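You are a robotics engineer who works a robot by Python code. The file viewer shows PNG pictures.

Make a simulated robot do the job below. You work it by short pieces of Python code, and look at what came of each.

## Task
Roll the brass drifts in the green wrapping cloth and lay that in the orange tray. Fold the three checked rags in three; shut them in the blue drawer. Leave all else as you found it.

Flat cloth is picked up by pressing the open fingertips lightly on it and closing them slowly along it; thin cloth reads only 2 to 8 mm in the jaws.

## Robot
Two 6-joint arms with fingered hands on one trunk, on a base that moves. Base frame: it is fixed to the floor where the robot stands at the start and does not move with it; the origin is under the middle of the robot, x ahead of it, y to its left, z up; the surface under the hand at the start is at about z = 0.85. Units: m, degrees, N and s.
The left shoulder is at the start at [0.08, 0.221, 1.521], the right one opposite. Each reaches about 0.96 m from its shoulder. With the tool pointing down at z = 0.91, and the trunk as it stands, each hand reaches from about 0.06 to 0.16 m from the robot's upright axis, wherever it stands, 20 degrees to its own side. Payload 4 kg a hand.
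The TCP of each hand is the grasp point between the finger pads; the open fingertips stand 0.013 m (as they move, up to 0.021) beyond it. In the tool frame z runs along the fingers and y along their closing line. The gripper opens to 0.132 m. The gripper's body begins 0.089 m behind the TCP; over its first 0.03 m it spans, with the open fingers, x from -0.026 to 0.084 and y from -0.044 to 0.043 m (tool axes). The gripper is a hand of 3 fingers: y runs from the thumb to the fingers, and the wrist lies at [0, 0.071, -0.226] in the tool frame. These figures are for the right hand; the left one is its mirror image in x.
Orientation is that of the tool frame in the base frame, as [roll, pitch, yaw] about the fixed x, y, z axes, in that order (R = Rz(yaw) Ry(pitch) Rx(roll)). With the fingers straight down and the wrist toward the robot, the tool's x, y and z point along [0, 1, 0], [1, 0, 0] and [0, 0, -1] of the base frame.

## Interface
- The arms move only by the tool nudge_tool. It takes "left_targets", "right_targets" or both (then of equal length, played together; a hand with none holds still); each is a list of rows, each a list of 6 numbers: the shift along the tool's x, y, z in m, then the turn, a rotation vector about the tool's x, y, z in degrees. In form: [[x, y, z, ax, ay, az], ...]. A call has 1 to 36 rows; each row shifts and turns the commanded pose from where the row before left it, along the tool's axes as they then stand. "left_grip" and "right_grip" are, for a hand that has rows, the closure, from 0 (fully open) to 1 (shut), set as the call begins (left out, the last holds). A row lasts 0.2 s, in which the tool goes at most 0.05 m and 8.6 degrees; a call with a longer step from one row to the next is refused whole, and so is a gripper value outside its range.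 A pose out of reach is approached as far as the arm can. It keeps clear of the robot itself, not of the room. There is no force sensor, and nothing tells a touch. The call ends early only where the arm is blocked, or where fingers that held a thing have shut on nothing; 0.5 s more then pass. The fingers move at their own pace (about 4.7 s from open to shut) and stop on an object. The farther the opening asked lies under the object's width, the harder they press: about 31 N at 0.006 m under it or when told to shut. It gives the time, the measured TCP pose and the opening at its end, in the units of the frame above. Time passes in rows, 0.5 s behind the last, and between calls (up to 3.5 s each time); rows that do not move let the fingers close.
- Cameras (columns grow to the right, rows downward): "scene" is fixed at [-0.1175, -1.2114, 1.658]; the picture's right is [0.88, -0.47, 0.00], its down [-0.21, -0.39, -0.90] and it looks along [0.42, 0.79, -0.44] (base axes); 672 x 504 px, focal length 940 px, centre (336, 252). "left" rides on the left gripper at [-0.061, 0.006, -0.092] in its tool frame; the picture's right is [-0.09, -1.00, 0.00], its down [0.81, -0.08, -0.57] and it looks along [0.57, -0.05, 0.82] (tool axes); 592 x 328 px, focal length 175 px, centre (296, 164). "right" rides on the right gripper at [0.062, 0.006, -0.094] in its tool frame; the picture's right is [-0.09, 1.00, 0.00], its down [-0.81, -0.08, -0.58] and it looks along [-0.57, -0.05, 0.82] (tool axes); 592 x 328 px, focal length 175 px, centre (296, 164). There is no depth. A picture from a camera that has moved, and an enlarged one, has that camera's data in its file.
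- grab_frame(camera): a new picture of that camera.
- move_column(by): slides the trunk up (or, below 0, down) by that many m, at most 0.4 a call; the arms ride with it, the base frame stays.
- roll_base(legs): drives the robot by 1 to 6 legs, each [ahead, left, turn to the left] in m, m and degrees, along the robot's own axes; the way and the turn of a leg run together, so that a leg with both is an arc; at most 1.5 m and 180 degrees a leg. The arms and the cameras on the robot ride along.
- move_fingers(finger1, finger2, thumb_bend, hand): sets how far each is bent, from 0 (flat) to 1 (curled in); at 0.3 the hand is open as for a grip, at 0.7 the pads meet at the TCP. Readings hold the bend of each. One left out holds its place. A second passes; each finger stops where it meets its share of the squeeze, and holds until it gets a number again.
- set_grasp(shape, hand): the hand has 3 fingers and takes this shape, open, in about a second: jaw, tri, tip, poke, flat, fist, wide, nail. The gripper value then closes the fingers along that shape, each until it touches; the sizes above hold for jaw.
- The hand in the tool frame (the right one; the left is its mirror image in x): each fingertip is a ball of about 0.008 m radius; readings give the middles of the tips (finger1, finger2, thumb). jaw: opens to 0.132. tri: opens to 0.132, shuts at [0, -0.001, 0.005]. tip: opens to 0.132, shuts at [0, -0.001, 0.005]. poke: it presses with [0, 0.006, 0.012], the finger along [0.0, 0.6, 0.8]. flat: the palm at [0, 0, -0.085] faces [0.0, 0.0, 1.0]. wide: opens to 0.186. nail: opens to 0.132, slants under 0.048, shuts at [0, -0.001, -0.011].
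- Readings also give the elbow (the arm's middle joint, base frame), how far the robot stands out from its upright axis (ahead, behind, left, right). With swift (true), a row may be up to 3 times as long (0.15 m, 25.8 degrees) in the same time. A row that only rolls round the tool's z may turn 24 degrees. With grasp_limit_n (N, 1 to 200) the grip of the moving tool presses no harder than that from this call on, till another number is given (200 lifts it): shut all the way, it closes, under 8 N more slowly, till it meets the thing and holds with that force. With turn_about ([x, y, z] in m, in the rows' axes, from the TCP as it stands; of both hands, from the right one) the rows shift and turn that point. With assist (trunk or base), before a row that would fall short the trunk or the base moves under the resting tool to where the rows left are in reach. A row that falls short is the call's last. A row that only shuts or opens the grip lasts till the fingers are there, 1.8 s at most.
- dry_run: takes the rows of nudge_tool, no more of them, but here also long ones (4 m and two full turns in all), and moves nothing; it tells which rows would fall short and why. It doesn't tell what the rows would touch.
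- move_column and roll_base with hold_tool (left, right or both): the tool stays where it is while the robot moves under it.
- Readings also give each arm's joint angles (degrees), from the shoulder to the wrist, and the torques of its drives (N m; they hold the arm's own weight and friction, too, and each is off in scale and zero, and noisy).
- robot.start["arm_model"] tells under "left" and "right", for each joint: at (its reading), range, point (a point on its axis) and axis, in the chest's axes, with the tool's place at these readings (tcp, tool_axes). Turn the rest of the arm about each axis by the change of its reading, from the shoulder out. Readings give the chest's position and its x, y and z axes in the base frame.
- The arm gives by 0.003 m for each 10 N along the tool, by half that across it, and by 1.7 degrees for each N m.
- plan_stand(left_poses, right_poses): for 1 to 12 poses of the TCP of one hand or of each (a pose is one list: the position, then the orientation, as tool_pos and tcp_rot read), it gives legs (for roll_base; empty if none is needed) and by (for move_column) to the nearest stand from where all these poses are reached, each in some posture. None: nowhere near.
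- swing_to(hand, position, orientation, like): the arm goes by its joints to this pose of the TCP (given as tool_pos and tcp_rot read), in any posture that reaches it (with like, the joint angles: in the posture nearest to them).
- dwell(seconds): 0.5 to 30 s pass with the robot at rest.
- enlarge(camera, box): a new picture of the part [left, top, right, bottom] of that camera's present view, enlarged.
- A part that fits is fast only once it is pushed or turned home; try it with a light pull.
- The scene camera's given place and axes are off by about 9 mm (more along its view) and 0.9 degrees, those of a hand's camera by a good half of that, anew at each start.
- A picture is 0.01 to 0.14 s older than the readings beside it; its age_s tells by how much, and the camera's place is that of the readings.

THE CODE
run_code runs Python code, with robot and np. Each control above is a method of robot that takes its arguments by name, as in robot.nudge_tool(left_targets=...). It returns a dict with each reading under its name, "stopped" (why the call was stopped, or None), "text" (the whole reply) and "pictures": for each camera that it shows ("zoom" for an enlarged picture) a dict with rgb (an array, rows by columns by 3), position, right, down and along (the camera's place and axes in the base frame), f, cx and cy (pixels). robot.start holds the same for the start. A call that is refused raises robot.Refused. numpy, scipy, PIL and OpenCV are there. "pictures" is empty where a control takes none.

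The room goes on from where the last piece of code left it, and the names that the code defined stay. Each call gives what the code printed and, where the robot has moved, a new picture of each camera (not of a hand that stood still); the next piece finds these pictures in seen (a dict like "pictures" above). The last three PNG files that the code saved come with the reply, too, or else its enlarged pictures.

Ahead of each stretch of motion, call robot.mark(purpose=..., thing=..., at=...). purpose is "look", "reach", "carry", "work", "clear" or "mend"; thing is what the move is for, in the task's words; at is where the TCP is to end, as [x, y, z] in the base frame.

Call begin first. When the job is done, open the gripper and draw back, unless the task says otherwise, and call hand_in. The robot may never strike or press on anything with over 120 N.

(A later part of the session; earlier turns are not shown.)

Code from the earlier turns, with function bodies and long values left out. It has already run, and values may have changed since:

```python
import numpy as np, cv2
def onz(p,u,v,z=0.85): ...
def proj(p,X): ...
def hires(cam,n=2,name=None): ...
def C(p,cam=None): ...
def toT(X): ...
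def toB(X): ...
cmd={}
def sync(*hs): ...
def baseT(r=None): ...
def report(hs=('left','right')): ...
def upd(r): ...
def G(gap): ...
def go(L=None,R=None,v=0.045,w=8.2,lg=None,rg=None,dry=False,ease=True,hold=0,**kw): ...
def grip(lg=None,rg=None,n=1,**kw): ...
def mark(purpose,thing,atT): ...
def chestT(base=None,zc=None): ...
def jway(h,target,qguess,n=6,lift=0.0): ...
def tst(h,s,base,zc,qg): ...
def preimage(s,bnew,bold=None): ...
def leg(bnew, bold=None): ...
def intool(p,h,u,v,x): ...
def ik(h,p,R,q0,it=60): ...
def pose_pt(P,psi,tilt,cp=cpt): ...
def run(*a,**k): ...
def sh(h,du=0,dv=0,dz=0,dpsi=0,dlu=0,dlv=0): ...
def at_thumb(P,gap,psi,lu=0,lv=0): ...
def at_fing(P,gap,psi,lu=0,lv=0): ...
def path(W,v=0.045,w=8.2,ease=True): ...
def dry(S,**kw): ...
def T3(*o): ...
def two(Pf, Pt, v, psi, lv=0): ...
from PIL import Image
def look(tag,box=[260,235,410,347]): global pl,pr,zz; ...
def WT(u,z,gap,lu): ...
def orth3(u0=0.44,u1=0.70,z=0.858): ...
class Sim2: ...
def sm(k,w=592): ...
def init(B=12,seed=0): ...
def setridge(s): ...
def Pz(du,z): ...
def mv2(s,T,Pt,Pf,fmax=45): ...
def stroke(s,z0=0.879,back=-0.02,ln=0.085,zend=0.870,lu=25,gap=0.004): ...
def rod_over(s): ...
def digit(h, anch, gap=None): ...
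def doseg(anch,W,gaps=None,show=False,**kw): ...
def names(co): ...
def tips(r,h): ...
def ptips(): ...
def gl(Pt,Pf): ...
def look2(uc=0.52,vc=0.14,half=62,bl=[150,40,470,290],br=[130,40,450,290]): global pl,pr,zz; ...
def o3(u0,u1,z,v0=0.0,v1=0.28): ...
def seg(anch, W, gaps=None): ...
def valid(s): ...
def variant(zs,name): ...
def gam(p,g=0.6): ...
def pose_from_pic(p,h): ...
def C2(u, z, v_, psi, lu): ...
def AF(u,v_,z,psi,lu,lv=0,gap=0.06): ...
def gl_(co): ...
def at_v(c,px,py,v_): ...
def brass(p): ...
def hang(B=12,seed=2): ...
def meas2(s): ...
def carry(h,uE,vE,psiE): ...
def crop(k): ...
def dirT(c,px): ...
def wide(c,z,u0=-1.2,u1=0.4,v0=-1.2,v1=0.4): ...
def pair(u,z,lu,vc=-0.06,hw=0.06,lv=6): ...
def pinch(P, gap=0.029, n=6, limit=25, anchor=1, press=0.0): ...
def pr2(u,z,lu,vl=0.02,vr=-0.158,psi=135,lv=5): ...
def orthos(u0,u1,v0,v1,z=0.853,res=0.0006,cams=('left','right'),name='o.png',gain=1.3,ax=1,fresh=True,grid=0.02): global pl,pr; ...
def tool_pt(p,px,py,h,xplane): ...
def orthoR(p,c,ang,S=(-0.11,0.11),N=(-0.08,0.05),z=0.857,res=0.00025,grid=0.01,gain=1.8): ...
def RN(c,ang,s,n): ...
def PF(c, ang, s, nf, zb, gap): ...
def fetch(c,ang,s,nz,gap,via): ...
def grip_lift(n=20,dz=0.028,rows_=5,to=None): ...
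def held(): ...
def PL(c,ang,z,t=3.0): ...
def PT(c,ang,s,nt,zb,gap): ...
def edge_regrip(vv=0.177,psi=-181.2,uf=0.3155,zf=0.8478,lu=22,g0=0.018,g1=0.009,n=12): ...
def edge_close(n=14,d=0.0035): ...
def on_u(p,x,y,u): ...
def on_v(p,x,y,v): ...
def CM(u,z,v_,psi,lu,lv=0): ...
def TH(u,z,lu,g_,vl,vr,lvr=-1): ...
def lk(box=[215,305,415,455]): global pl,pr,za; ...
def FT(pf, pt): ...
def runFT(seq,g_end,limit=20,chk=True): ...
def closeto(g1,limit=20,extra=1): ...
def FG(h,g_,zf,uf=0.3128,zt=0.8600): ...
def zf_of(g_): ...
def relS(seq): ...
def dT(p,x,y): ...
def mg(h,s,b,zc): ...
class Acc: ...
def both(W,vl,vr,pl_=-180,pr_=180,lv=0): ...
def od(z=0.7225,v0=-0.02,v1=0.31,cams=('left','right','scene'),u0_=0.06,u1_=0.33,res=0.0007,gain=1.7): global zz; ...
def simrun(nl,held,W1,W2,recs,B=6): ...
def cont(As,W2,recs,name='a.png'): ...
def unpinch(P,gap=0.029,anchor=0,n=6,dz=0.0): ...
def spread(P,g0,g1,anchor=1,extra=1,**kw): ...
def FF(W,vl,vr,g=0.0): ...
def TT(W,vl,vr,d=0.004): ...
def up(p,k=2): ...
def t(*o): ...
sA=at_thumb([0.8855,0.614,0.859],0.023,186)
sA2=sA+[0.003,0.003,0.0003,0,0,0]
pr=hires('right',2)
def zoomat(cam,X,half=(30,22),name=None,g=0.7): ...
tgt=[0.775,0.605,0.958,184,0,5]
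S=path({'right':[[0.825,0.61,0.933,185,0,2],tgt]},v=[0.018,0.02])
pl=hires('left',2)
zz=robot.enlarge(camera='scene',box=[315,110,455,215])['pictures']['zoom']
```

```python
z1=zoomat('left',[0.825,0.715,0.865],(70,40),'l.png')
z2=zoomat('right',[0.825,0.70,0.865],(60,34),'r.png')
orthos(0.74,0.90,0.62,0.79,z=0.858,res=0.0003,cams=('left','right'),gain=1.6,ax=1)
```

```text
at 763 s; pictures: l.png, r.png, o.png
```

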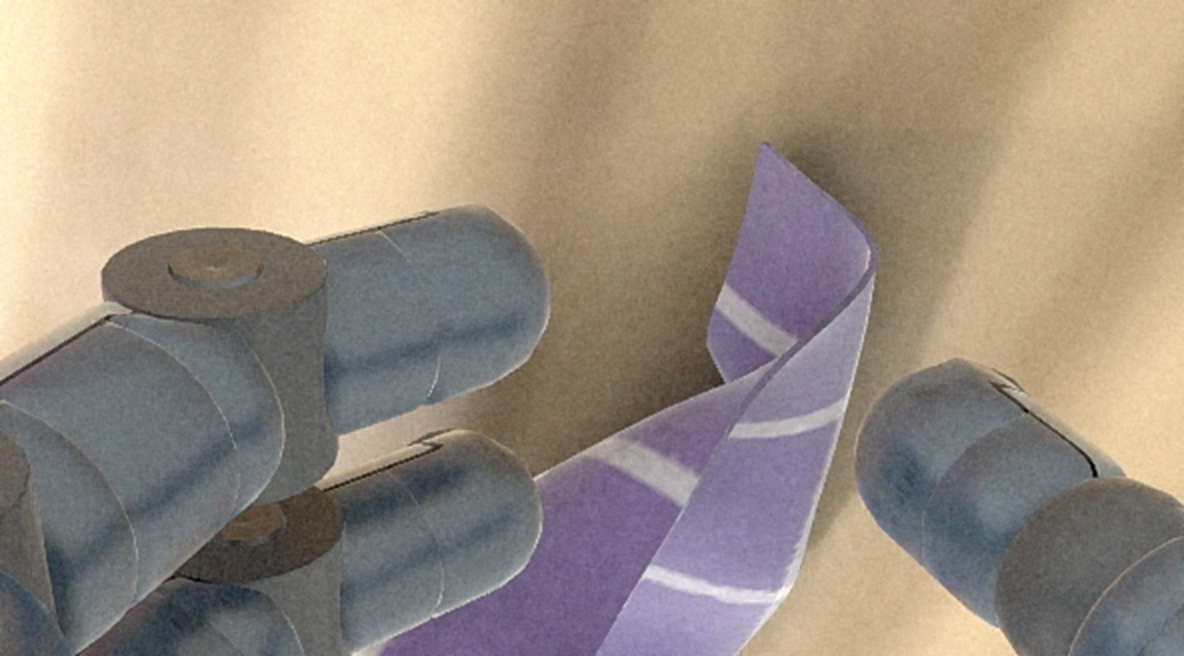

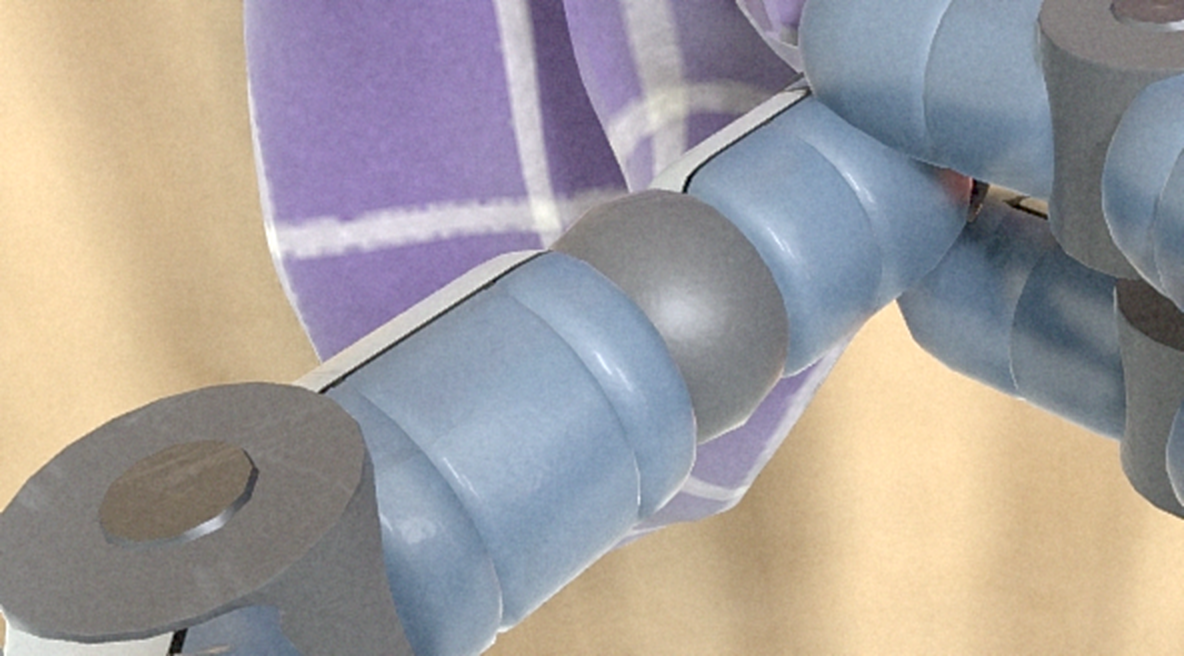

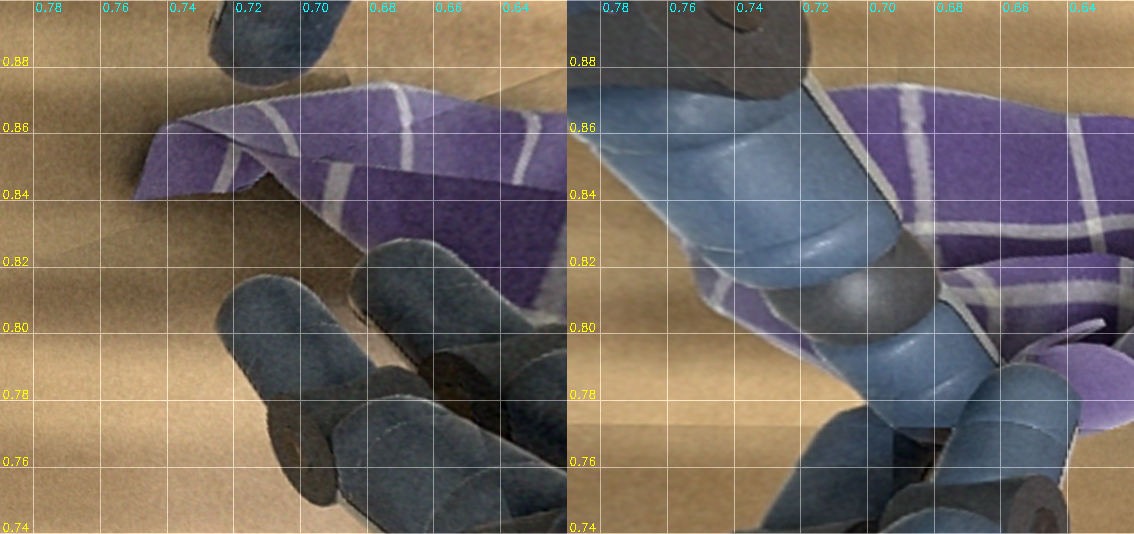

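```python
z3=zoomat('scene',[0.85,0.72,0.87],(40,30),'b.png')
L1=C(z1);S1=C(z3,'scene');R1=C(z2)
for nm,(x,y) in dict(C=(767,143),crease=(875,255),cr1=(840,410),cr2=(785,595),e4=(695,495),cross=(775,365),Cs=(720,297)).items():
    print(nm,[toT(onz(L1,x/2,y/2,z)).round(3).tolist() for z in (0.852,0.865,0.88,0.895)],[ (2*proj(S1,onz(L1,x/2,y/2,z))).round().tolist() for z in (0.852,0.865,0.88,0.895)],[ (2*proj(R1,onz(L1,x/2,y/2,z))).round().tolist() for z in (0.852,0.865,0.88,0.895)])
```

```text
C [[0.841, 0.749, 0.852], [0.839, 0.753, 0.865], [0.837, 0.757, 0.88], [0.835, 0.762, 0.895]] [[541.0, 572.0], [521.0, 477.0], [497.0, 368.0], [473.0, 258.0]] [[556.0, 484.0], [558.0, 555.0], [561.0, 642.0], [564.0, 733.0]]
crease [[0.865, 0.737, 0.852], [0.861, 0.742, 0.865], [0.857, 0.748, 0.88], [0.854, 0.753, 0.895]] [[724.0, 582.0], [693.0, 487.0], [656.0, 377.0], [620.0, 266.0]] [[413.0, 441.0], [420.0, 515.0], [429.0, 606.0], [439.0, 701.0]]
cr1 [[0.871, 0.709, 0.852], [0.867, 0.715, 0.865], [0.863, 0.723, 0.88], [0.858, 0.73, 0.895]] [[837.0, 649.0], [798.0, 549.0], [754.0, 434.0], [710.0, 318.0]] [[339.0, 319.0], [350.0, 403.0], [363.0, 504.0], [377.0, 610.0]]
cr2 [[0.877, 0.668, 0.852], [0.873, 0.677, 0.865], [0.868, 0.687, 0.88], [0.863, 0.697, 0.895]] [[984.0, 749.0], [936.0, 642.0], [882.0, 518.0], [827.0, 394.0]] [[233.0, 114.0], [249.0, 215.0], [269.0, 336.0], [289.0, 461.0]]
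e4 [[0.853, 0.683, 0.852], [0.85, 0.691, 0.865], [0.847, 0.7, 0.88], [0.844, 0.71, 0.895]] [[783.0, 728.0], [747.0, 622.0], [706.0, 500.0], [665.0, 377.0]] [[415.0, 195.0], [423.0, 289.0], [433.0, 402.0], [444.0, 520.0]]
cross [[0.857, 0.713, 0.852], [0.854, 0.719, 0.865], [0.851, 0.726, 0.88], [0.847, 0.733, 0.895]] [[733.0, 649.0], [701.0, 549.0], [664.0, 433.0], [626.0, 317.0]] [[429.0, 338.0], [436.0, 420.0], [445.0, 519.0], [454.0, 624.0]]
Cs [[0.844, 0.722, 0.852], [0.841, 0.727, 0.865], [0.839, 0.734, 0.88], [0.837, 0.74, 0.895]] [[623.0, 637.0], [597.0, 538.0], [567.0, 423.0], [538.0, 308.0]] [[518.0, 375.0], [522.0, 454.0], [526.0, 550.0], [531.0, 651.0]]
at 763 s; pictures: b.png
```

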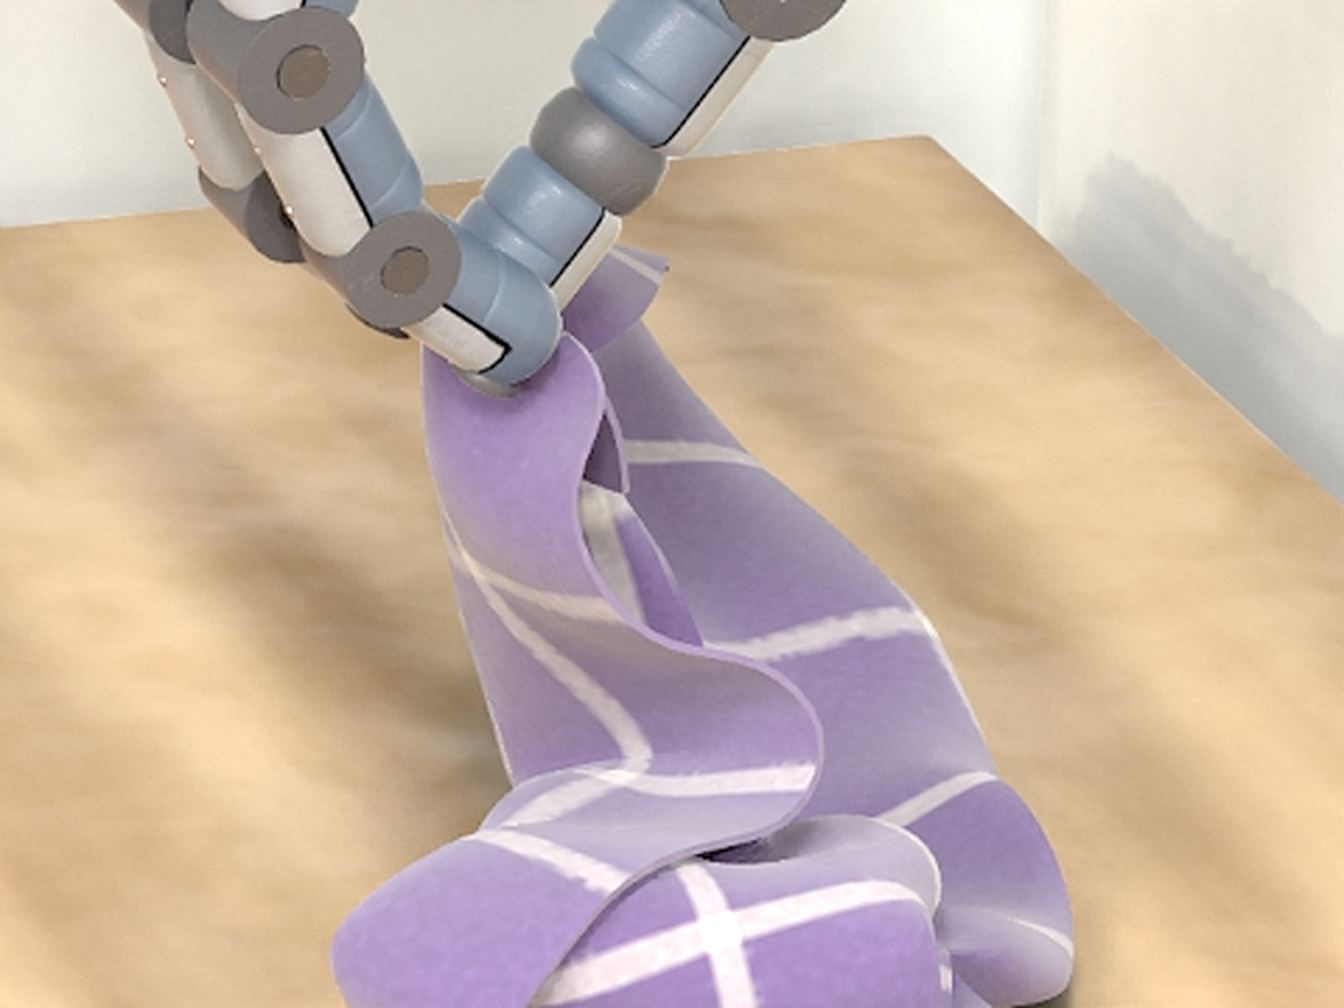

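```python
sC=np.array([0.853,0.739,0.870,-168,0,0])
mark('reach','purple checked rag',sC)
S=path({'left':[[0.846,0.762,0.915,-165,0,0],[0.852,0.752,0.882,-167,0,0],sC]},v=[0.025,0.016,0.009])
dry(S)
run(S,lg=G(0.034))
ptips()
z1=zoomat('left',[0.85,0.735,0.87],(70,40),'l.png')
z3=zoomat('scene',[0.85,0.72,0.88],(40,30),'b.png')
```

```text
left n 8 margins [12, 12, 13, 13, 13, 13, 14, 14] qend [  -5.   18.   69.  -14.  -49. -158.] max dq [1. 1. 5. 0. 4. 1.] elbow/wrist max u,v [0.45 0.76 0.79 0.74]
every row is in reach
left fingers [0.8297 0.7327 0.8647] thumb [0.8797 0.7432 0.8649]
right fingers [0.7719 0.6034 0.9531] thumb [0.7785 0.6037 0.9544]
at 765 s; pictures: scene, left, l.png, b.png
```

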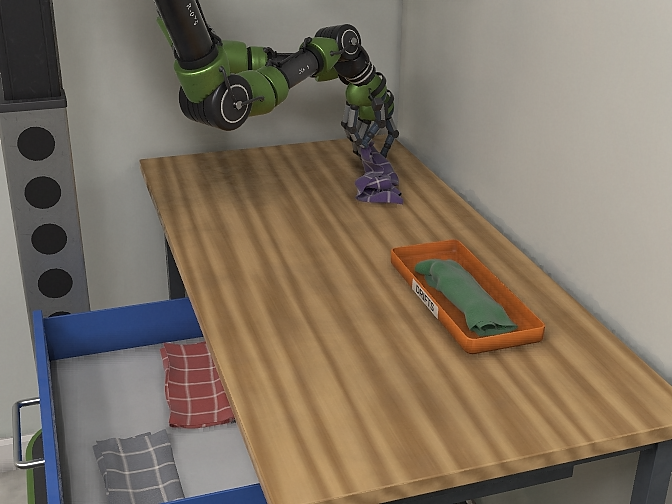

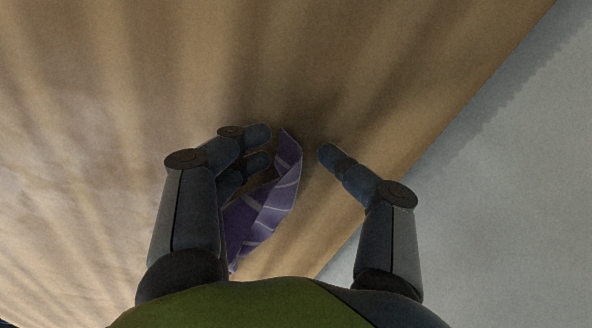

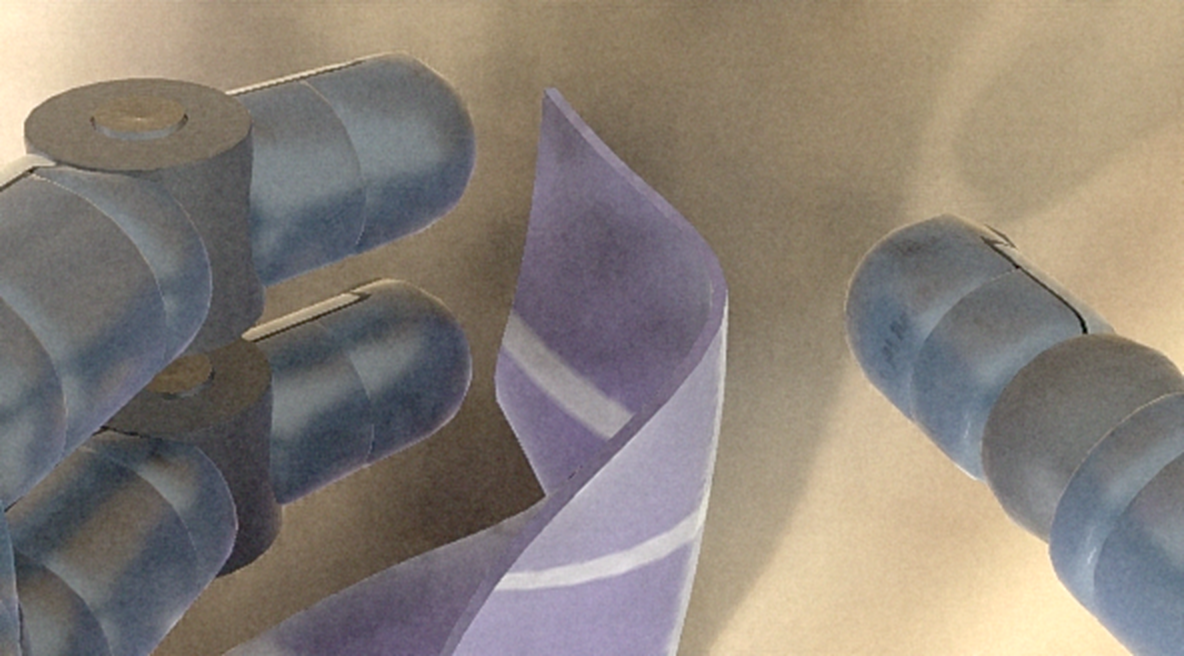

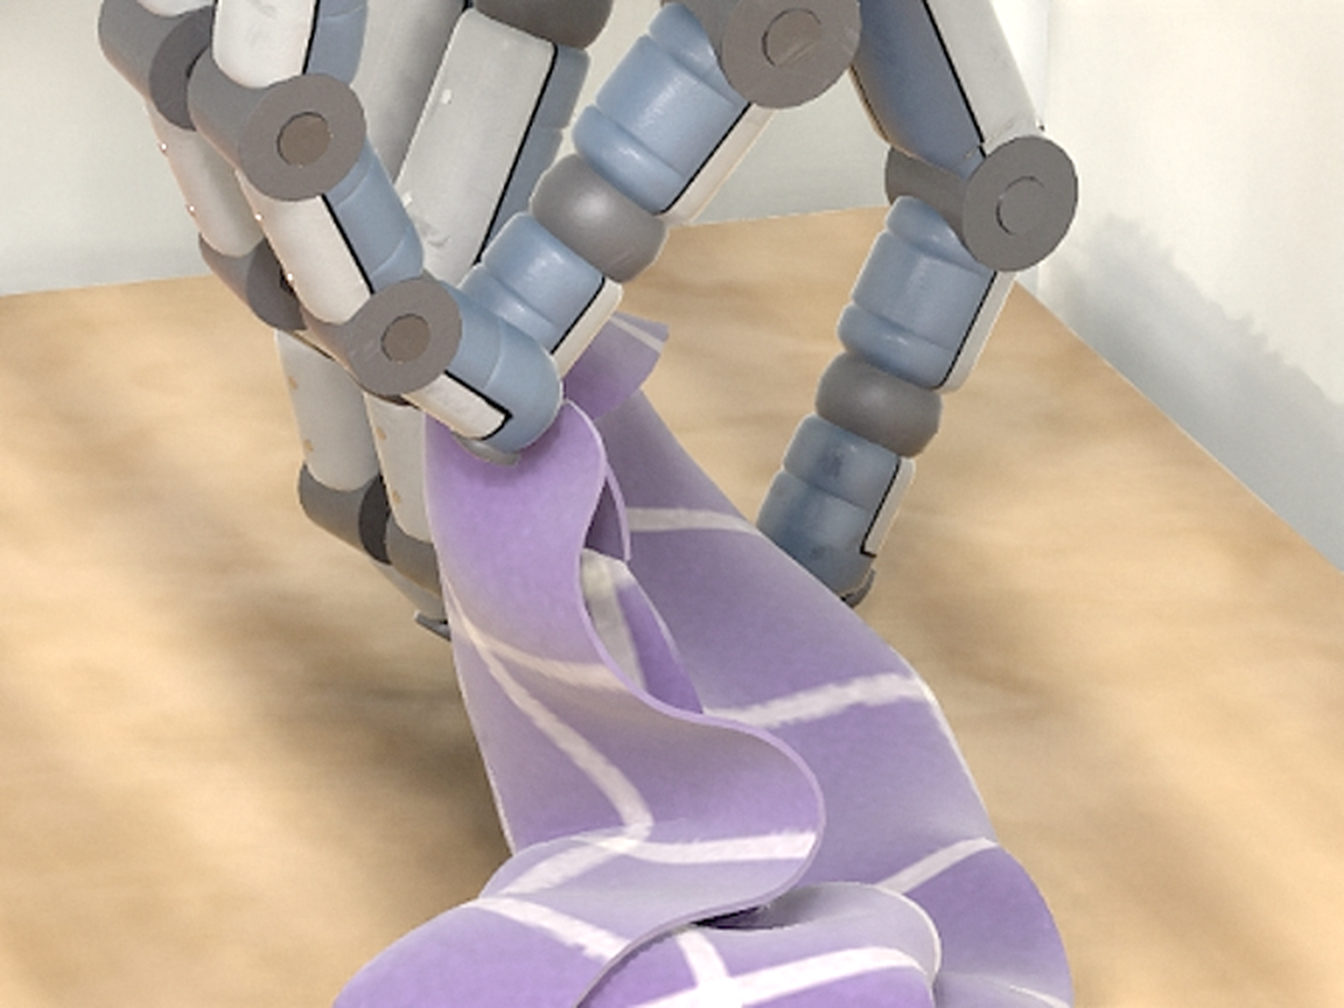

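```python
L2=C(z1)
print('C',t((L1,767,143,2),(L2,550,90,2)))
print('crease',t((L1,875,255,2),(L2,726,285,2)))
print('Cs',t((L1,720,297,2),(L2,507,330,2)))
print('cr1',t((L1,840,410,2),(L2,700,522,2)))
```

```text
C (array([0.8407, 0.7499, 0.8553]), [0.0003, 0.0003])
crease (array([0.8589, 0.7453, 0.8735]), [0.0003, 0.0003])
Cs (array([0.8432, 0.7223, 0.8536]), [0.0001, 0.0001])
cr1 (array([0.8651, 0.7186, 0.872 ]), [0.0001, 0.0001])
at 765 s; pictures: none, as the robot has not moved
```

```python
mark('work','purple checked rag',sC)
pinch(['left'],gap=0.034,n=8,anchor=0.5,press=0.002)
report(['left'])
run(path({'left':[sh('left',dz=0.008),sh('left',du=-0.02,dv=0.005,dz=0.05)]},v=[0.007,0.016]))
report(['left'])
z1=zoomat('left',cmd['left'],(90,50),'l.png')
z3=zoomat('scene',[0.83,0.70,0.91],(50,38),'b.png')
```

```text
t 767.6 stopped: None base [ 0.2142  0.5443 -0.1   ] chest z 1.4989
left meas [   0.8536    0.7378    0.8677 -167.6002   -0.1739   -0.1406] err mm [ 0.6 -1.2 -0.3] gap 0.0 tipz [0.8616 0.8621 0.8628] q [-4.7, 17.2, 0.0, 69.7, -14.6, -49.1, -156.9] tq [0.63, 15.92, 0.29, 7.78, -0.07, 0.64, -0.03]
t 769.3 stopped: None base [ 0.2142  0.5443 -0.1   ] chest z 1.4989
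left meas [   0.8335    0.7427    0.9183 -168.1002   -0.1751   -0.1391] err mm [ 0.5 -1.3  0.3] gap 0.0 tipz [0.9121 0.9115 0.9139] q [-4.2, 13.0, 0.0, 83.9, -12.1, -58.7, -160.9] tq [0.96, 14.33, 0.14, 8.19, -0.02, 0.52, -0.06]
at 769 s; pictures: scene, left, l.png, b.png
```

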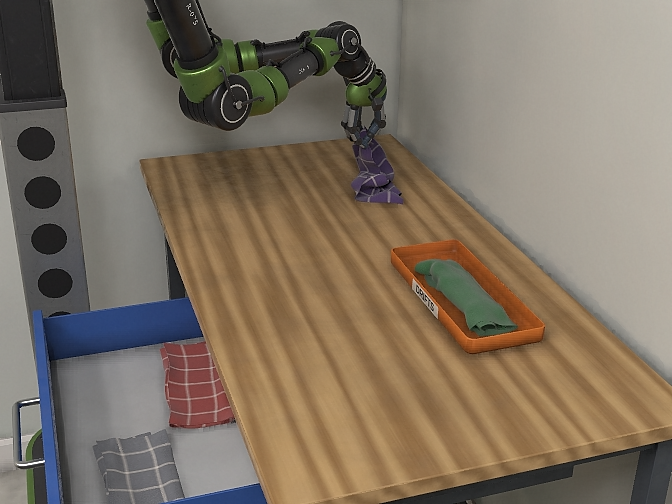

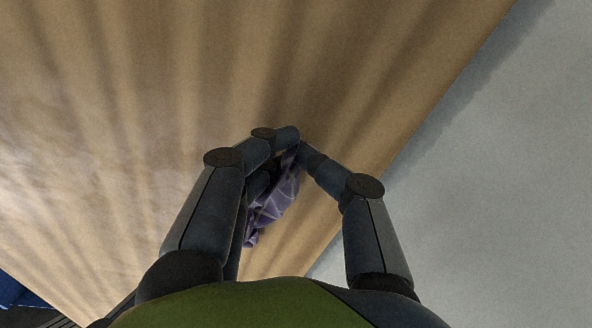

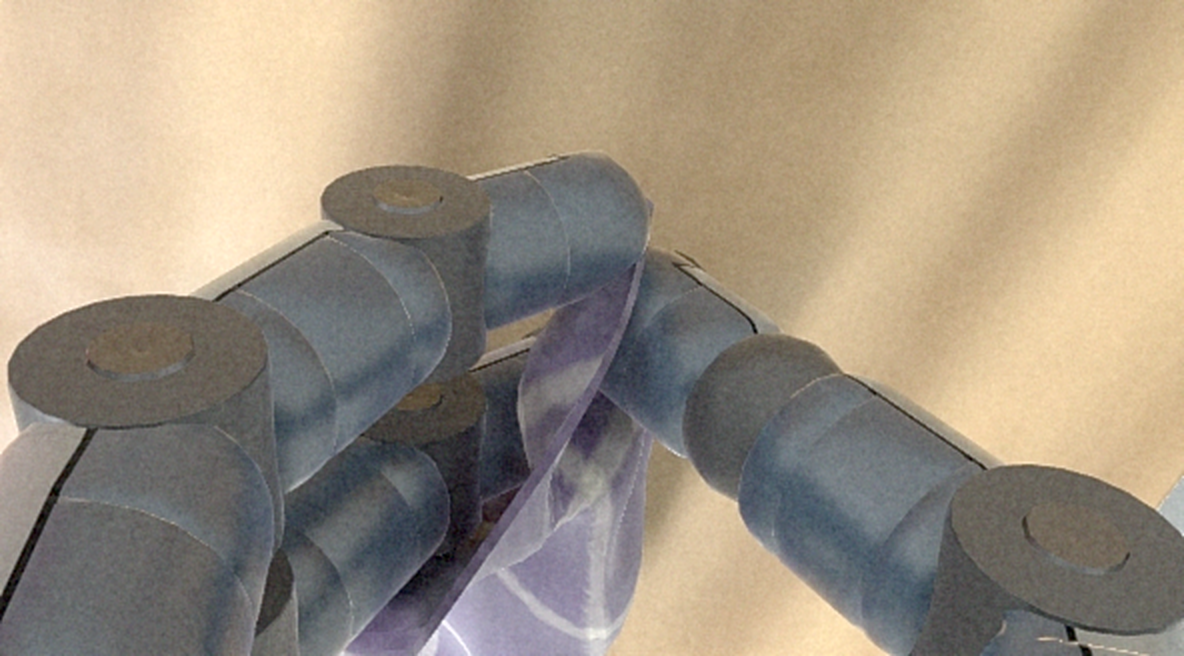

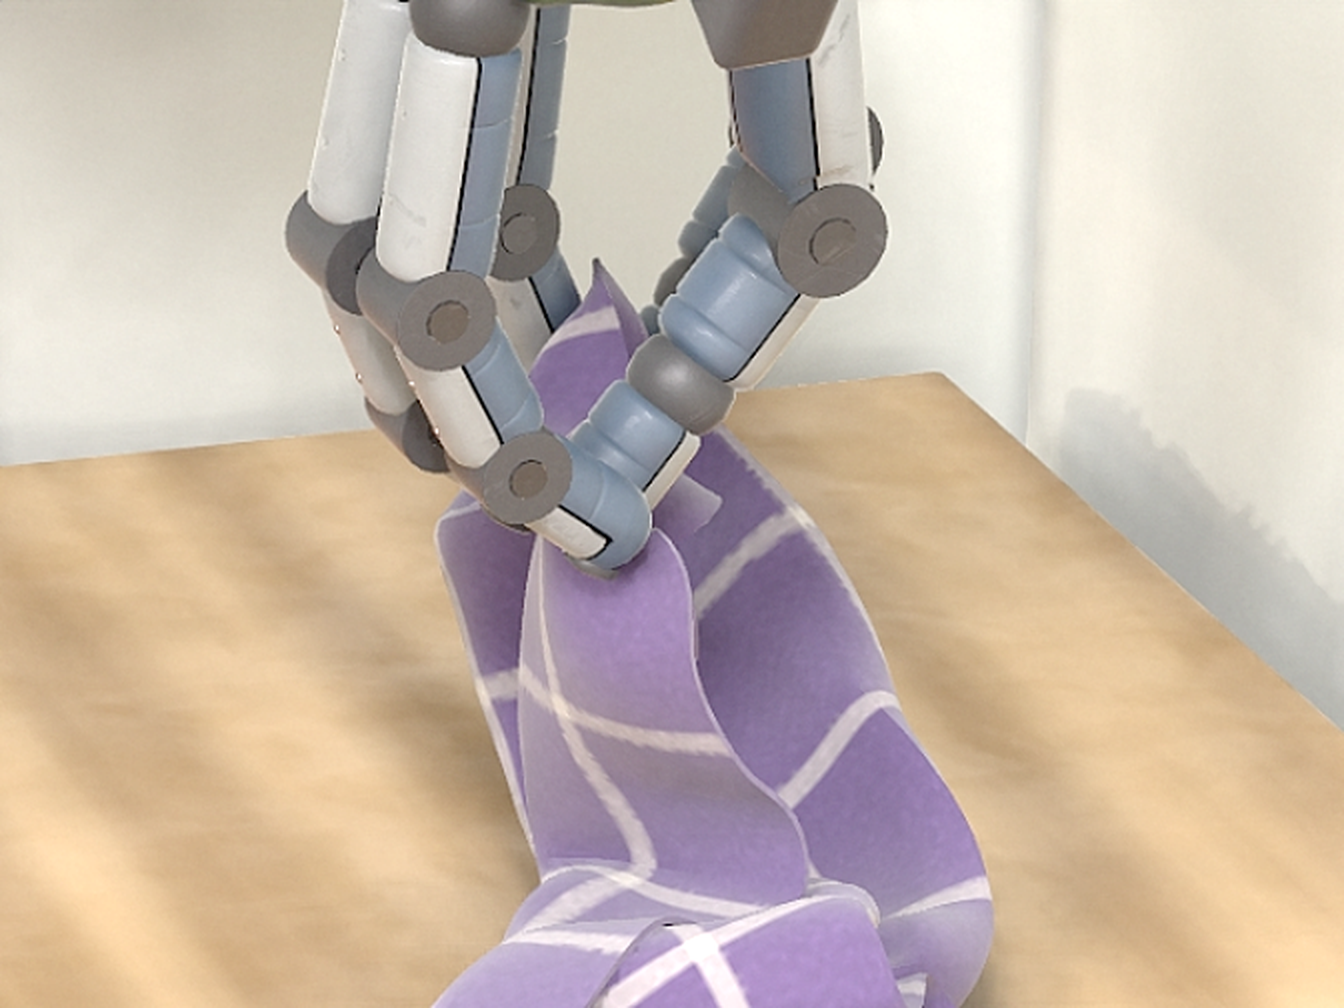

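```python
b=baseT()
for zc in (1.4989,1.56):
  for ah,z,lu in [(0.58,1.18,0),(0.52,1.18,10),(0.46,1.18,0),(0.44,1.18,15),(0.44,1.18,25),(0.5,1.12,20),(0.62,1.0,25),(0.72,0.90,30),(0.75,0.868,30),(0.75,0.868,35)]:
    print(zc,ah,z,lu,mg('left',[b[0]+ah,b[1]+0.11,z,-172,lu,0],b,zc),mg('right',[b[0]+ah,b[1]-0.10,z,180,lu,0],b,zc))
```

```text
1.4989 0.58 1.18 0 (8, [-16, 25, 114, -15, -101, -164]) (2, [-16, 25, 114, -10, -100, -170])
1.4989 0.52 1.18 10 (9, [-20, 12, 131, -20, -97, -163]) (4, [-20, 12, 131, -15, -95, -168])
1.4989 0.46 1.18 0 (5, [-21, 12, 135, -20, -110, -164]) (4, [-21, 12, 135, -14, -109, -168])
1.4989 0.44 1.18 15 (1, [-27, 0, 146, -27, -95, -159]) (2, [-27, 0, 145, -22, -93, -165])
1.4989 0.44 1.18 25 (-1, [-31, -9, 148, -33, -82, -153]) (-1, [-31, -8, 148, -28, -80, -160])
1.4989 0.5 1.12 20 (13, [-24, -4, 134, -26, -75, -154]) (11, [-24, -4, 133, -21, -73, -161])
1.4989 0.62 1.0 25 (28, [-18, 3, 102, -30, -46, -144]) (17, [-18, 3, 102, -23, -43, -155])
1.4989 0.72 0.9 30 (58, [-14, 17, 65, -56, -23, -114]) (45, [-15, 17, 64, -50, -18, -127])
1.4989 0.75 0.868 30 (44, [-14, 25, 46, -81, -18, -88]) (43, [-14, 26, 45, -83, -13, -92])
1.4989 0.75 0.868 35 (43, [-14, 24, 45, -103, -19, -66]) (42, [-14, 25, 44, -112, -15, -63])
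1.56 0.58 1.18 0 (10, [-16, 19, 111, -15, -92, -162]) (4, [-16, 19, 110, -10, -91, -168])
1.56 0.52 1.18 10 (13, [-20, 5, 127, -20, -86, -159]) (7, [-20, 6, 126, -15, -84, -165])
1.56 0.46 1.18 0 (12, [-21, 4, 132, -19, -99, -160]) (7, [-21, 4, 131, -14, -97, -165])
1.56 0.44 1.18 15 (7, [-27, -9, 140, -27, -83, -153]) (7, [-27, -8, 140, -22, -81, -160])
1.56 0.44 1.18 25 (5, [-31, -16, 142, -35, -70, -145]) (6, [-31, -16, 141, -30, -68, -153])
1.56 0.5 1.12 20 (20, [-24, -9, 127, -28, -65, -148]) (16, [-24, -9, 126, -23, -62, -156])
1.56 0.62 1.0 25 (36, [-18, 2, 93, -36, -38, -136]) (24, [-18, 3, 92, -29, -34, -148])
1.56 0.72 0.9 30 (44, [-15, 22, 46, -91, -19, -78]) (43, [-15, 22, 45, -97, -14, -78])
1.56 0.75 0.868 30 (-99, None) (-99, None)
1.56 0.75 0.868 35 (-99, None) (-99, None)
at 769 s; pictures: none, as the robot has not moved
```

```python
WL=[[0.80,0.735,0.985,-168,0,0],[0.765,0.70,1.08,-168,4,0],[0.745,0.675,1.20,-170,8,0]]
WR=[[0.78,0.57,0.99,182,0,3],[0.765,0.515,1.08,178,4,0],[0.745,0.48,1.20,174,8,0]]
S=path({'left':WL,'right':WR},v=[0.022,0.026,0.028])
if dry(S):
    mark('work','purple checked rag',WL[-1])
    run(S);report()
z3=zoomat('scene',[0.745,0.58,1.03],(150,112),'b.png')
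```

```text
left n 14 margins [11, 10, 10, 10, 10, 10, 11, 11, 12, 11, 10, 9, 8, 7] qend [ -16.   17.  130.  -19. -101. -165.] max dq [1. 2. 5. 1. 4. 1.] elbow/wrist max u,v [0.44 0.76 0.76 0.73]
right n 14 margins [23, 23, 22, 21, 20, 19, 18, 16, 15, 14, 13, 12, 11, 10] qend [ -25.   19.  126.  -22. -100. -162.] max dq [1. 2. 4. 1. 4. 1.] elbow/wrist max u,v [0.44 0.4  0.71 0.58]
every row is in reach
t 772.6 stopped: None base [ 0.2142  0.5443 -0.1   ] chest z 1.4989
left meas [   0.7457    0.6726    1.2003 -169.907     7.727    -0.0508] err mm [ 0.7 -2.4  0.3] gap 0.0 tipz [1.1934 1.1933 1.1968] q [-16.6, 16.3, 0.0, 130.6, -19.1, -101.4, -164.2] tq [1.84, 13.3, 0.12, 6.34, -0.71, 0.63, -0.32]
right meas [  0.7452   0.4787   1.1995 174.2379   7.9501   0.1052] err mm [ 0.2 -1.3 -0.5] gap 0.0 tipz [1.1968 1.1933 1.197 ] q [-25.5, 18.5, 0.0, 126.7, -22.3, -100.5, -161.9] tq [2.57, 17.33, -0.76, 5.96, -1.06, 0.36, -0.28]
at 773 s; pictures: scene, right, left, b.png
```

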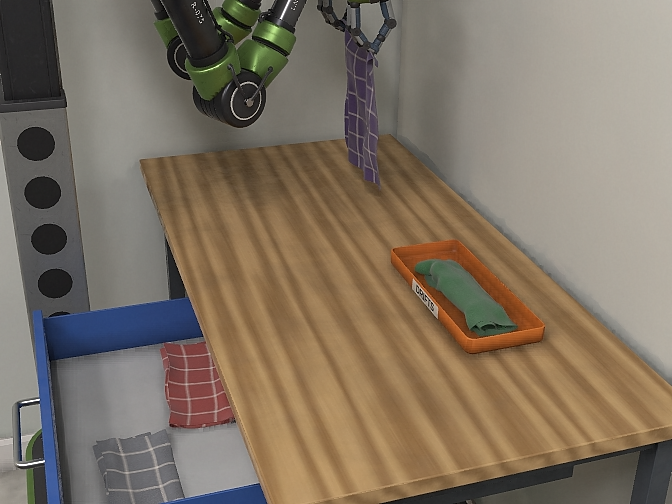

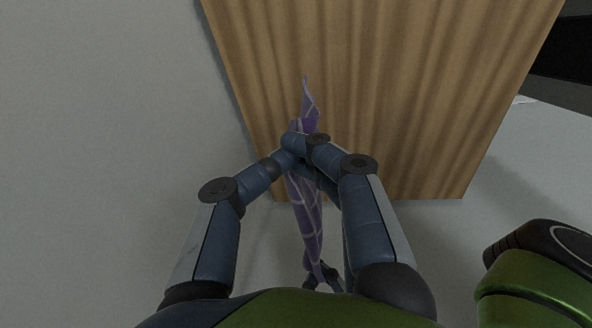

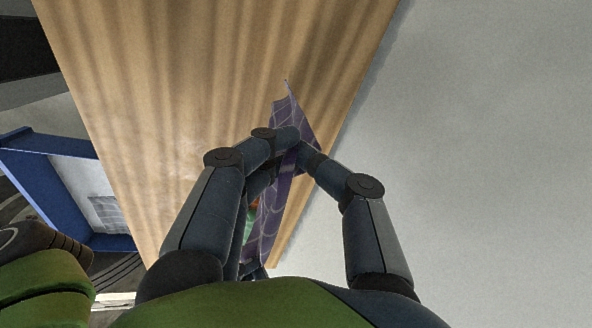

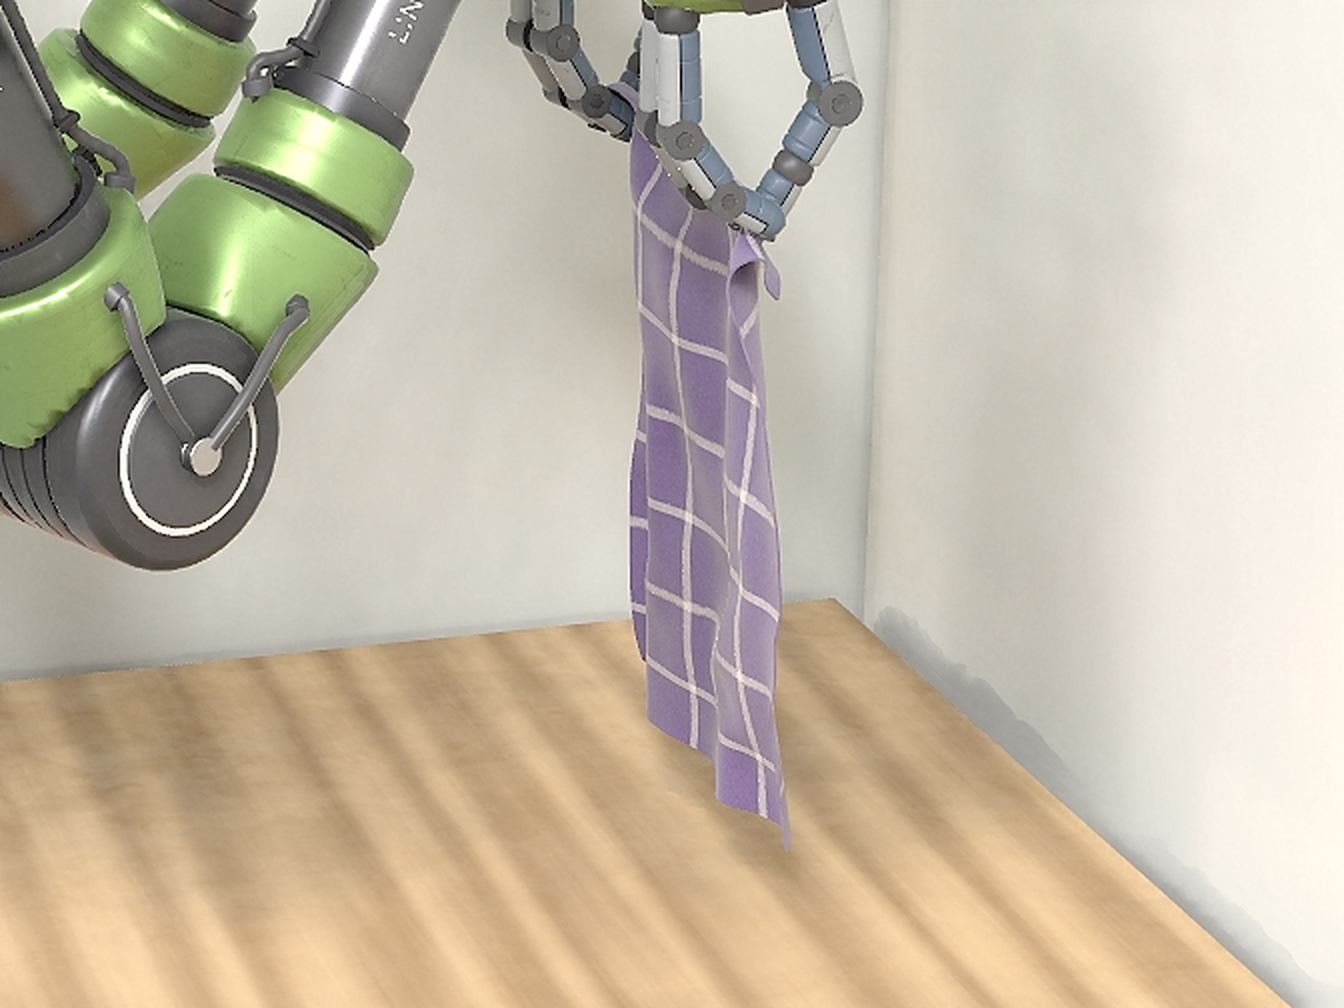

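```python
S1=C(z3,'scene');pr=hires('right',2);pl=hires('left',2)
R1=C(pr,'right');L1=C(pl,'left')
print('corner B',t((S1,788,853,2),(R1,305*2,75*2,1)))
print('corner D',t((S1,640,660,2),(L1,286*2,79*2,1)))
b=baseT()
for zc in (1.4989,1.52):
  for ah,z,lu in [(0.44,1.19,0),(0.44,1.19,8),(0.43,1.19,0),(0.42,1.19,-8),(0.46,1.15,10),(0.77,0.868,30),(0.79,0.868,30),(0.79,0.868,38),(0.81,0.868,40),(0.83,0.868,45)]:
    print(zc,ah,z,lu,mg('left',[b[0]+ah,b[1]+0.11,z,-170,lu,0],b,zc),mg('right',[b[0]+ah,b[1]-0.09,z,174,lu,0],b,zc))
z1=zoomat('left',cmd['left'],(90,50),'l.png');z2=zoomat('right',cmd['right'],(90,50),'r.png')
```

```text
corner B (array([0.7648, 0.4703, 0.8952]), [0.0016, 0.0016])
corner D (array([0.7641, 0.6737, 0.9181]), [0.001, 0.001])
1.4989 0.44 1.19 0 (1, [-23, 12, 139, -22, -114, -163]) (2, [-25, 12, 137, -21, -113, -163])
1.4989 0.44 1.19 8 (4, [-25, 7, 143, -26, -106, -161]) (5, [-28, 7, 142, -25, -105, -162])
1.4989 0.43 1.19 0 (1, [-24, 11, 140, -23, -114, -163]) (2, [-26, 11, 139, -22, -113, -163])
1.4989 0.42 1.19 -8 (-7, [-22, 14, 137, -21, -122, -164]) (-6, [-24, 15, 136, -19, -121, -164])
1.4989 0.46 1.15 10 (9, [-24, 2, 138, -25, -95, -157]) (10, [-27, 3, 137, -24, -94, -159])
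1.4989 0.77 0.868 30 (35, [-13, 31, 37, -92, -19, -75]) (30, [-15, 33, 32, -99, -18, -70])
1.4989 0.79 0.868 30 (18, [-13, 40, 20, -114, -20, -52]) (-99, None)
1.4989 0.79 0.868 38 (12, [-13, 40, 14, -137, -30, -28]) (-99, None)
1.4989 0.81 0.868 40 (-99, None) (-99, None)
1.4989 0.83 0.868 45 (-99, None) (-99, None)
1.52 0.44 1.19 0 (5, [-23, 9, 138, -22, -110, -161]) (6, [-25, 9, 136, -21, -109, -162])
1.52 0.44 1.19 8 (5, [-25, 3, 142, -25, -102, -159]) (7, [-28, 4, 140, -24, -101, -160])
1.52 0.43 1.19 0 (4, [-24, 7, 139, -22, -111, -161]) (5, [-26, 8, 138, -21, -110, -162])
1.52 0.42 1.19 -8 (-3, [-22, 11, 136, -20, -118, -162]) (-2, [-24, 12, 135, -18, -117, -162])
1.52 0.46 1.15 10 (10, [-24, -1, 137, -24, -91, -156]) (12, [-27, 0, 135, -24, -90, -157])
1.52 0.77 0.868 30 (19, [-13, 37, 21, -117, -21, -49]) (10, [-15, 42, 12, -129, -23, -39])
1.52 0.79 0.868 30 (-99, None) (-99, None)
1.52 0.79 0.868 38 (-99, None) (-99, None)
1.52 0.81 0.868 40 (-99, None) (-99, None)
1.52 0.83 0.868 45 (-99, None) (-99, None)
at 776 s; pictures: l.png, r.png
```

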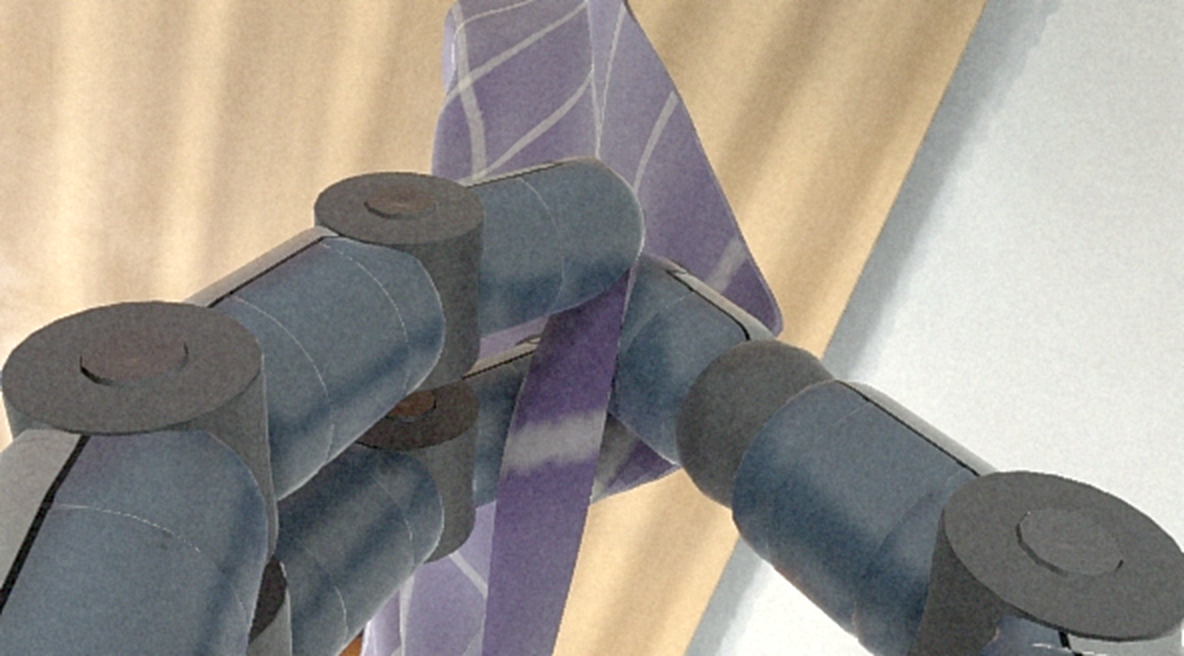

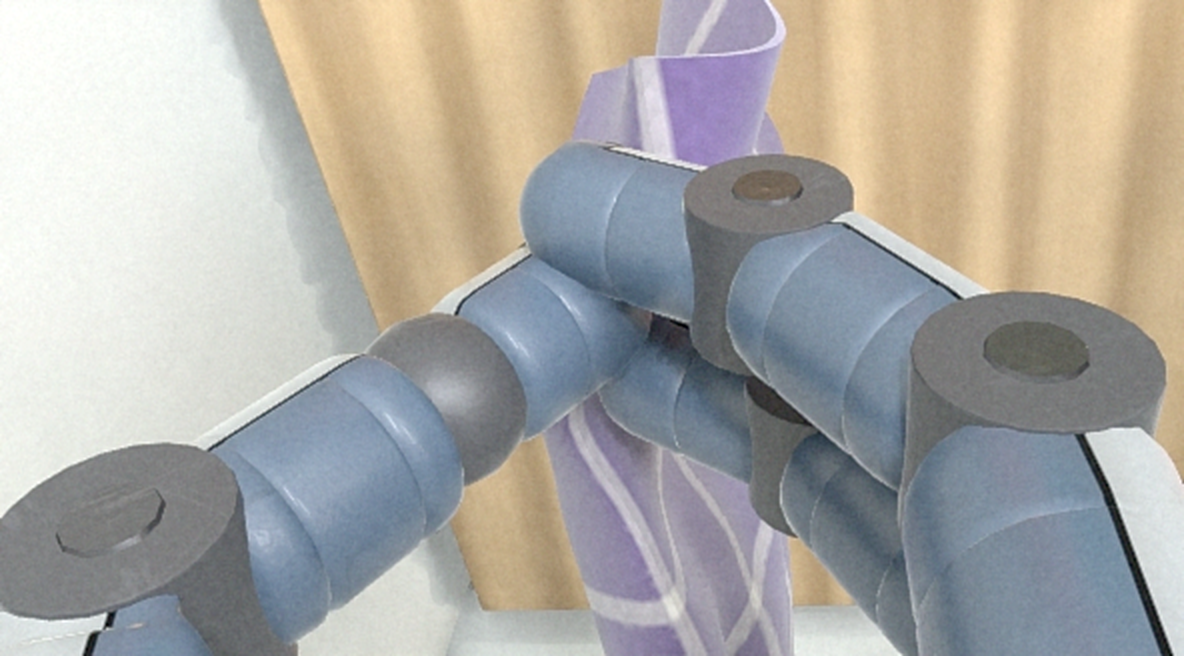

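```python
mark('carry','purple checked rag',[0.49,0.675,1.20])
upd(robot.roll_base(legs=[leg([-0.04,0.544,0.0])]));sync();report()
b=baseT();u0=b[0]
def WW(W): return {'left':[[u0+a,0.664,z+dl,-172,lu,0] for a,z,lu,dl in W],'right':[[u0+a,0.468,z,175,lu,0] for a,z,lu,dl in W]}
W=[(0.47,1.185,7,-0.006),(0.44,1.172,6,-0.012),(0.455,1.158,7,-0.013),(0.49,1.135,10,-0.013),(0.55,1.08,15,-0.012),(0.62,1.012,21,-0.010),(0.69,0.945,26,-0.006),(0.745,0.90,29,-0.002)]
S=path(WW(W),v=[0.022,0.014,0.012,0.018,0.024,0.024,0.022,0.018])
dry(S)
```

```text
t 778.6 stopped: None base [-0.0406  0.5424 -0.3   ] chest z 1.4989
left meas [   0.4911    0.6725    1.2003 -169.9058    7.8254   -0.0332] err mm [0. 0. 0.] gap 0.0 tipz [1.1934 1.1933 1.1968] q [-16.6, 16.4, 0.0, 130.5, -19.1, -101.3, -164.2] tq [1.9, 12.99, 0.23, 6.25, -0.62, 0.57, -0.28]
right meas [  0.49     0.4788   1.1995 174.2455   7.8406   0.0164] err mm [0. 0. 0.] gap 0.0 tipz [1.1968 1.1932 1.197 ] q [-25.5, 18.6, 0.0, 126.6, -22.3, -100.6, -162.0] tq [3.03, 17.52, -0.47, 5.98, -0.96, 0.18, -0.2]
left n 27 margins [8, 8, 8, 8, 6, 5, 7, 8, 11, 12, 13, 14, 15, 16, 17, 19, 20, 22, 24, 26, 29, 32, 36, 40, 45, 52, 56] qend [ -12.   21.   58.  -56.  -20. -115.] max dq [1. 3. 6. 7. 5. 7.] elbow/wrist max u,v [0.21 0.75 0.53 0.66]
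right n 27 margins [10, 10, 10, 11, 10, 9, 10, 11, 13, 14, 15, 16, 17, 18, 19, 21, 22, 24, 26, 29, 32, 35, 39, 44, 50, 55, 51] qend [ -17.   25.   53.  -62.  -22. -109.] max dq [1. 3. 7. 8. 5. 8.] elbow/wrist max u,v [0.22 0.39 0.54 0.48]
every row is in reach
at 779 s; pictures: scene, right, left
```

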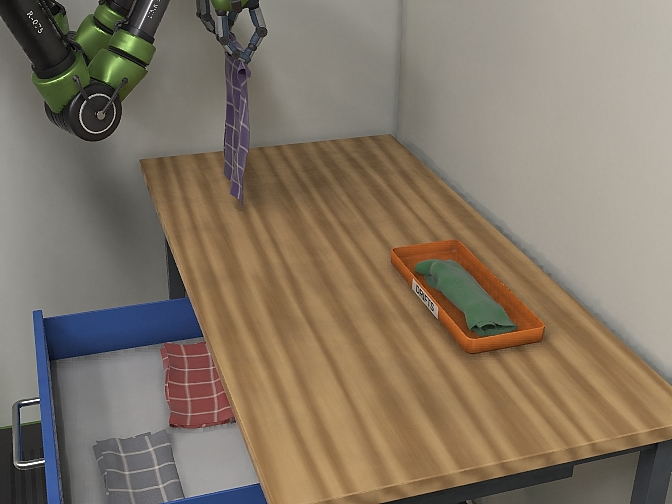

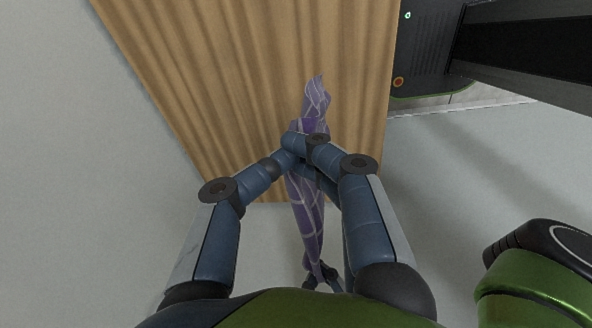

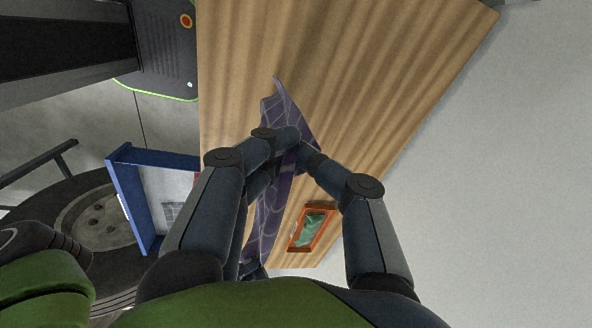

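```python
mark('work','purple checked rag',[u0+0.62,0.664,1.0])
S=path(WW(W[:6]),v=[0.018,0.011,0.010,0.016,0.022,0.022])
run(S);report()
z3=zoomat('scene',[0.5,0.57,0.92],(100,75),'b.png')
pl=hires('left',2);pr=hires('right',2)
Image.fromarray(np.hstack([gam(pl,.7)[0:560,250:850],gam(pr,.7)[0:560,334:934]])).save('l.png')
```

```text
t 783.5 stopped: None base [-0.0404  0.5424 -0.3   ] chest z 1.4989
left meas [   0.5784    0.663     1.0032 -172.0676   20.9922   -0.0683] err mm [-1.  -1.   1.2] gap 0.0 tipz [0.9956 0.996  1.0008] q [-15.8, 4.1, 0.0, 102.7, -25.0, -50.3, -149.1] tq [2.36, 10.81, 0.2, 8.3, -0.96, 0.64, -0.23]
right meas [  0.5781   0.468    1.0128 175.2895  20.7666   0.0323] err mm [-1.3 -0.   0.8] gap 0.0 tipz [1.0102 1.0058 1.011 ] q [-21.4, 6.6, 0.0, 101.3, -27.1, -52.7, -148.3] tq [3.02, 14.99, -0.48, 7.42, -1.43, 0.38, -0.15]
at 784 s; pictures: scene, right, left, b.png, l.png
```

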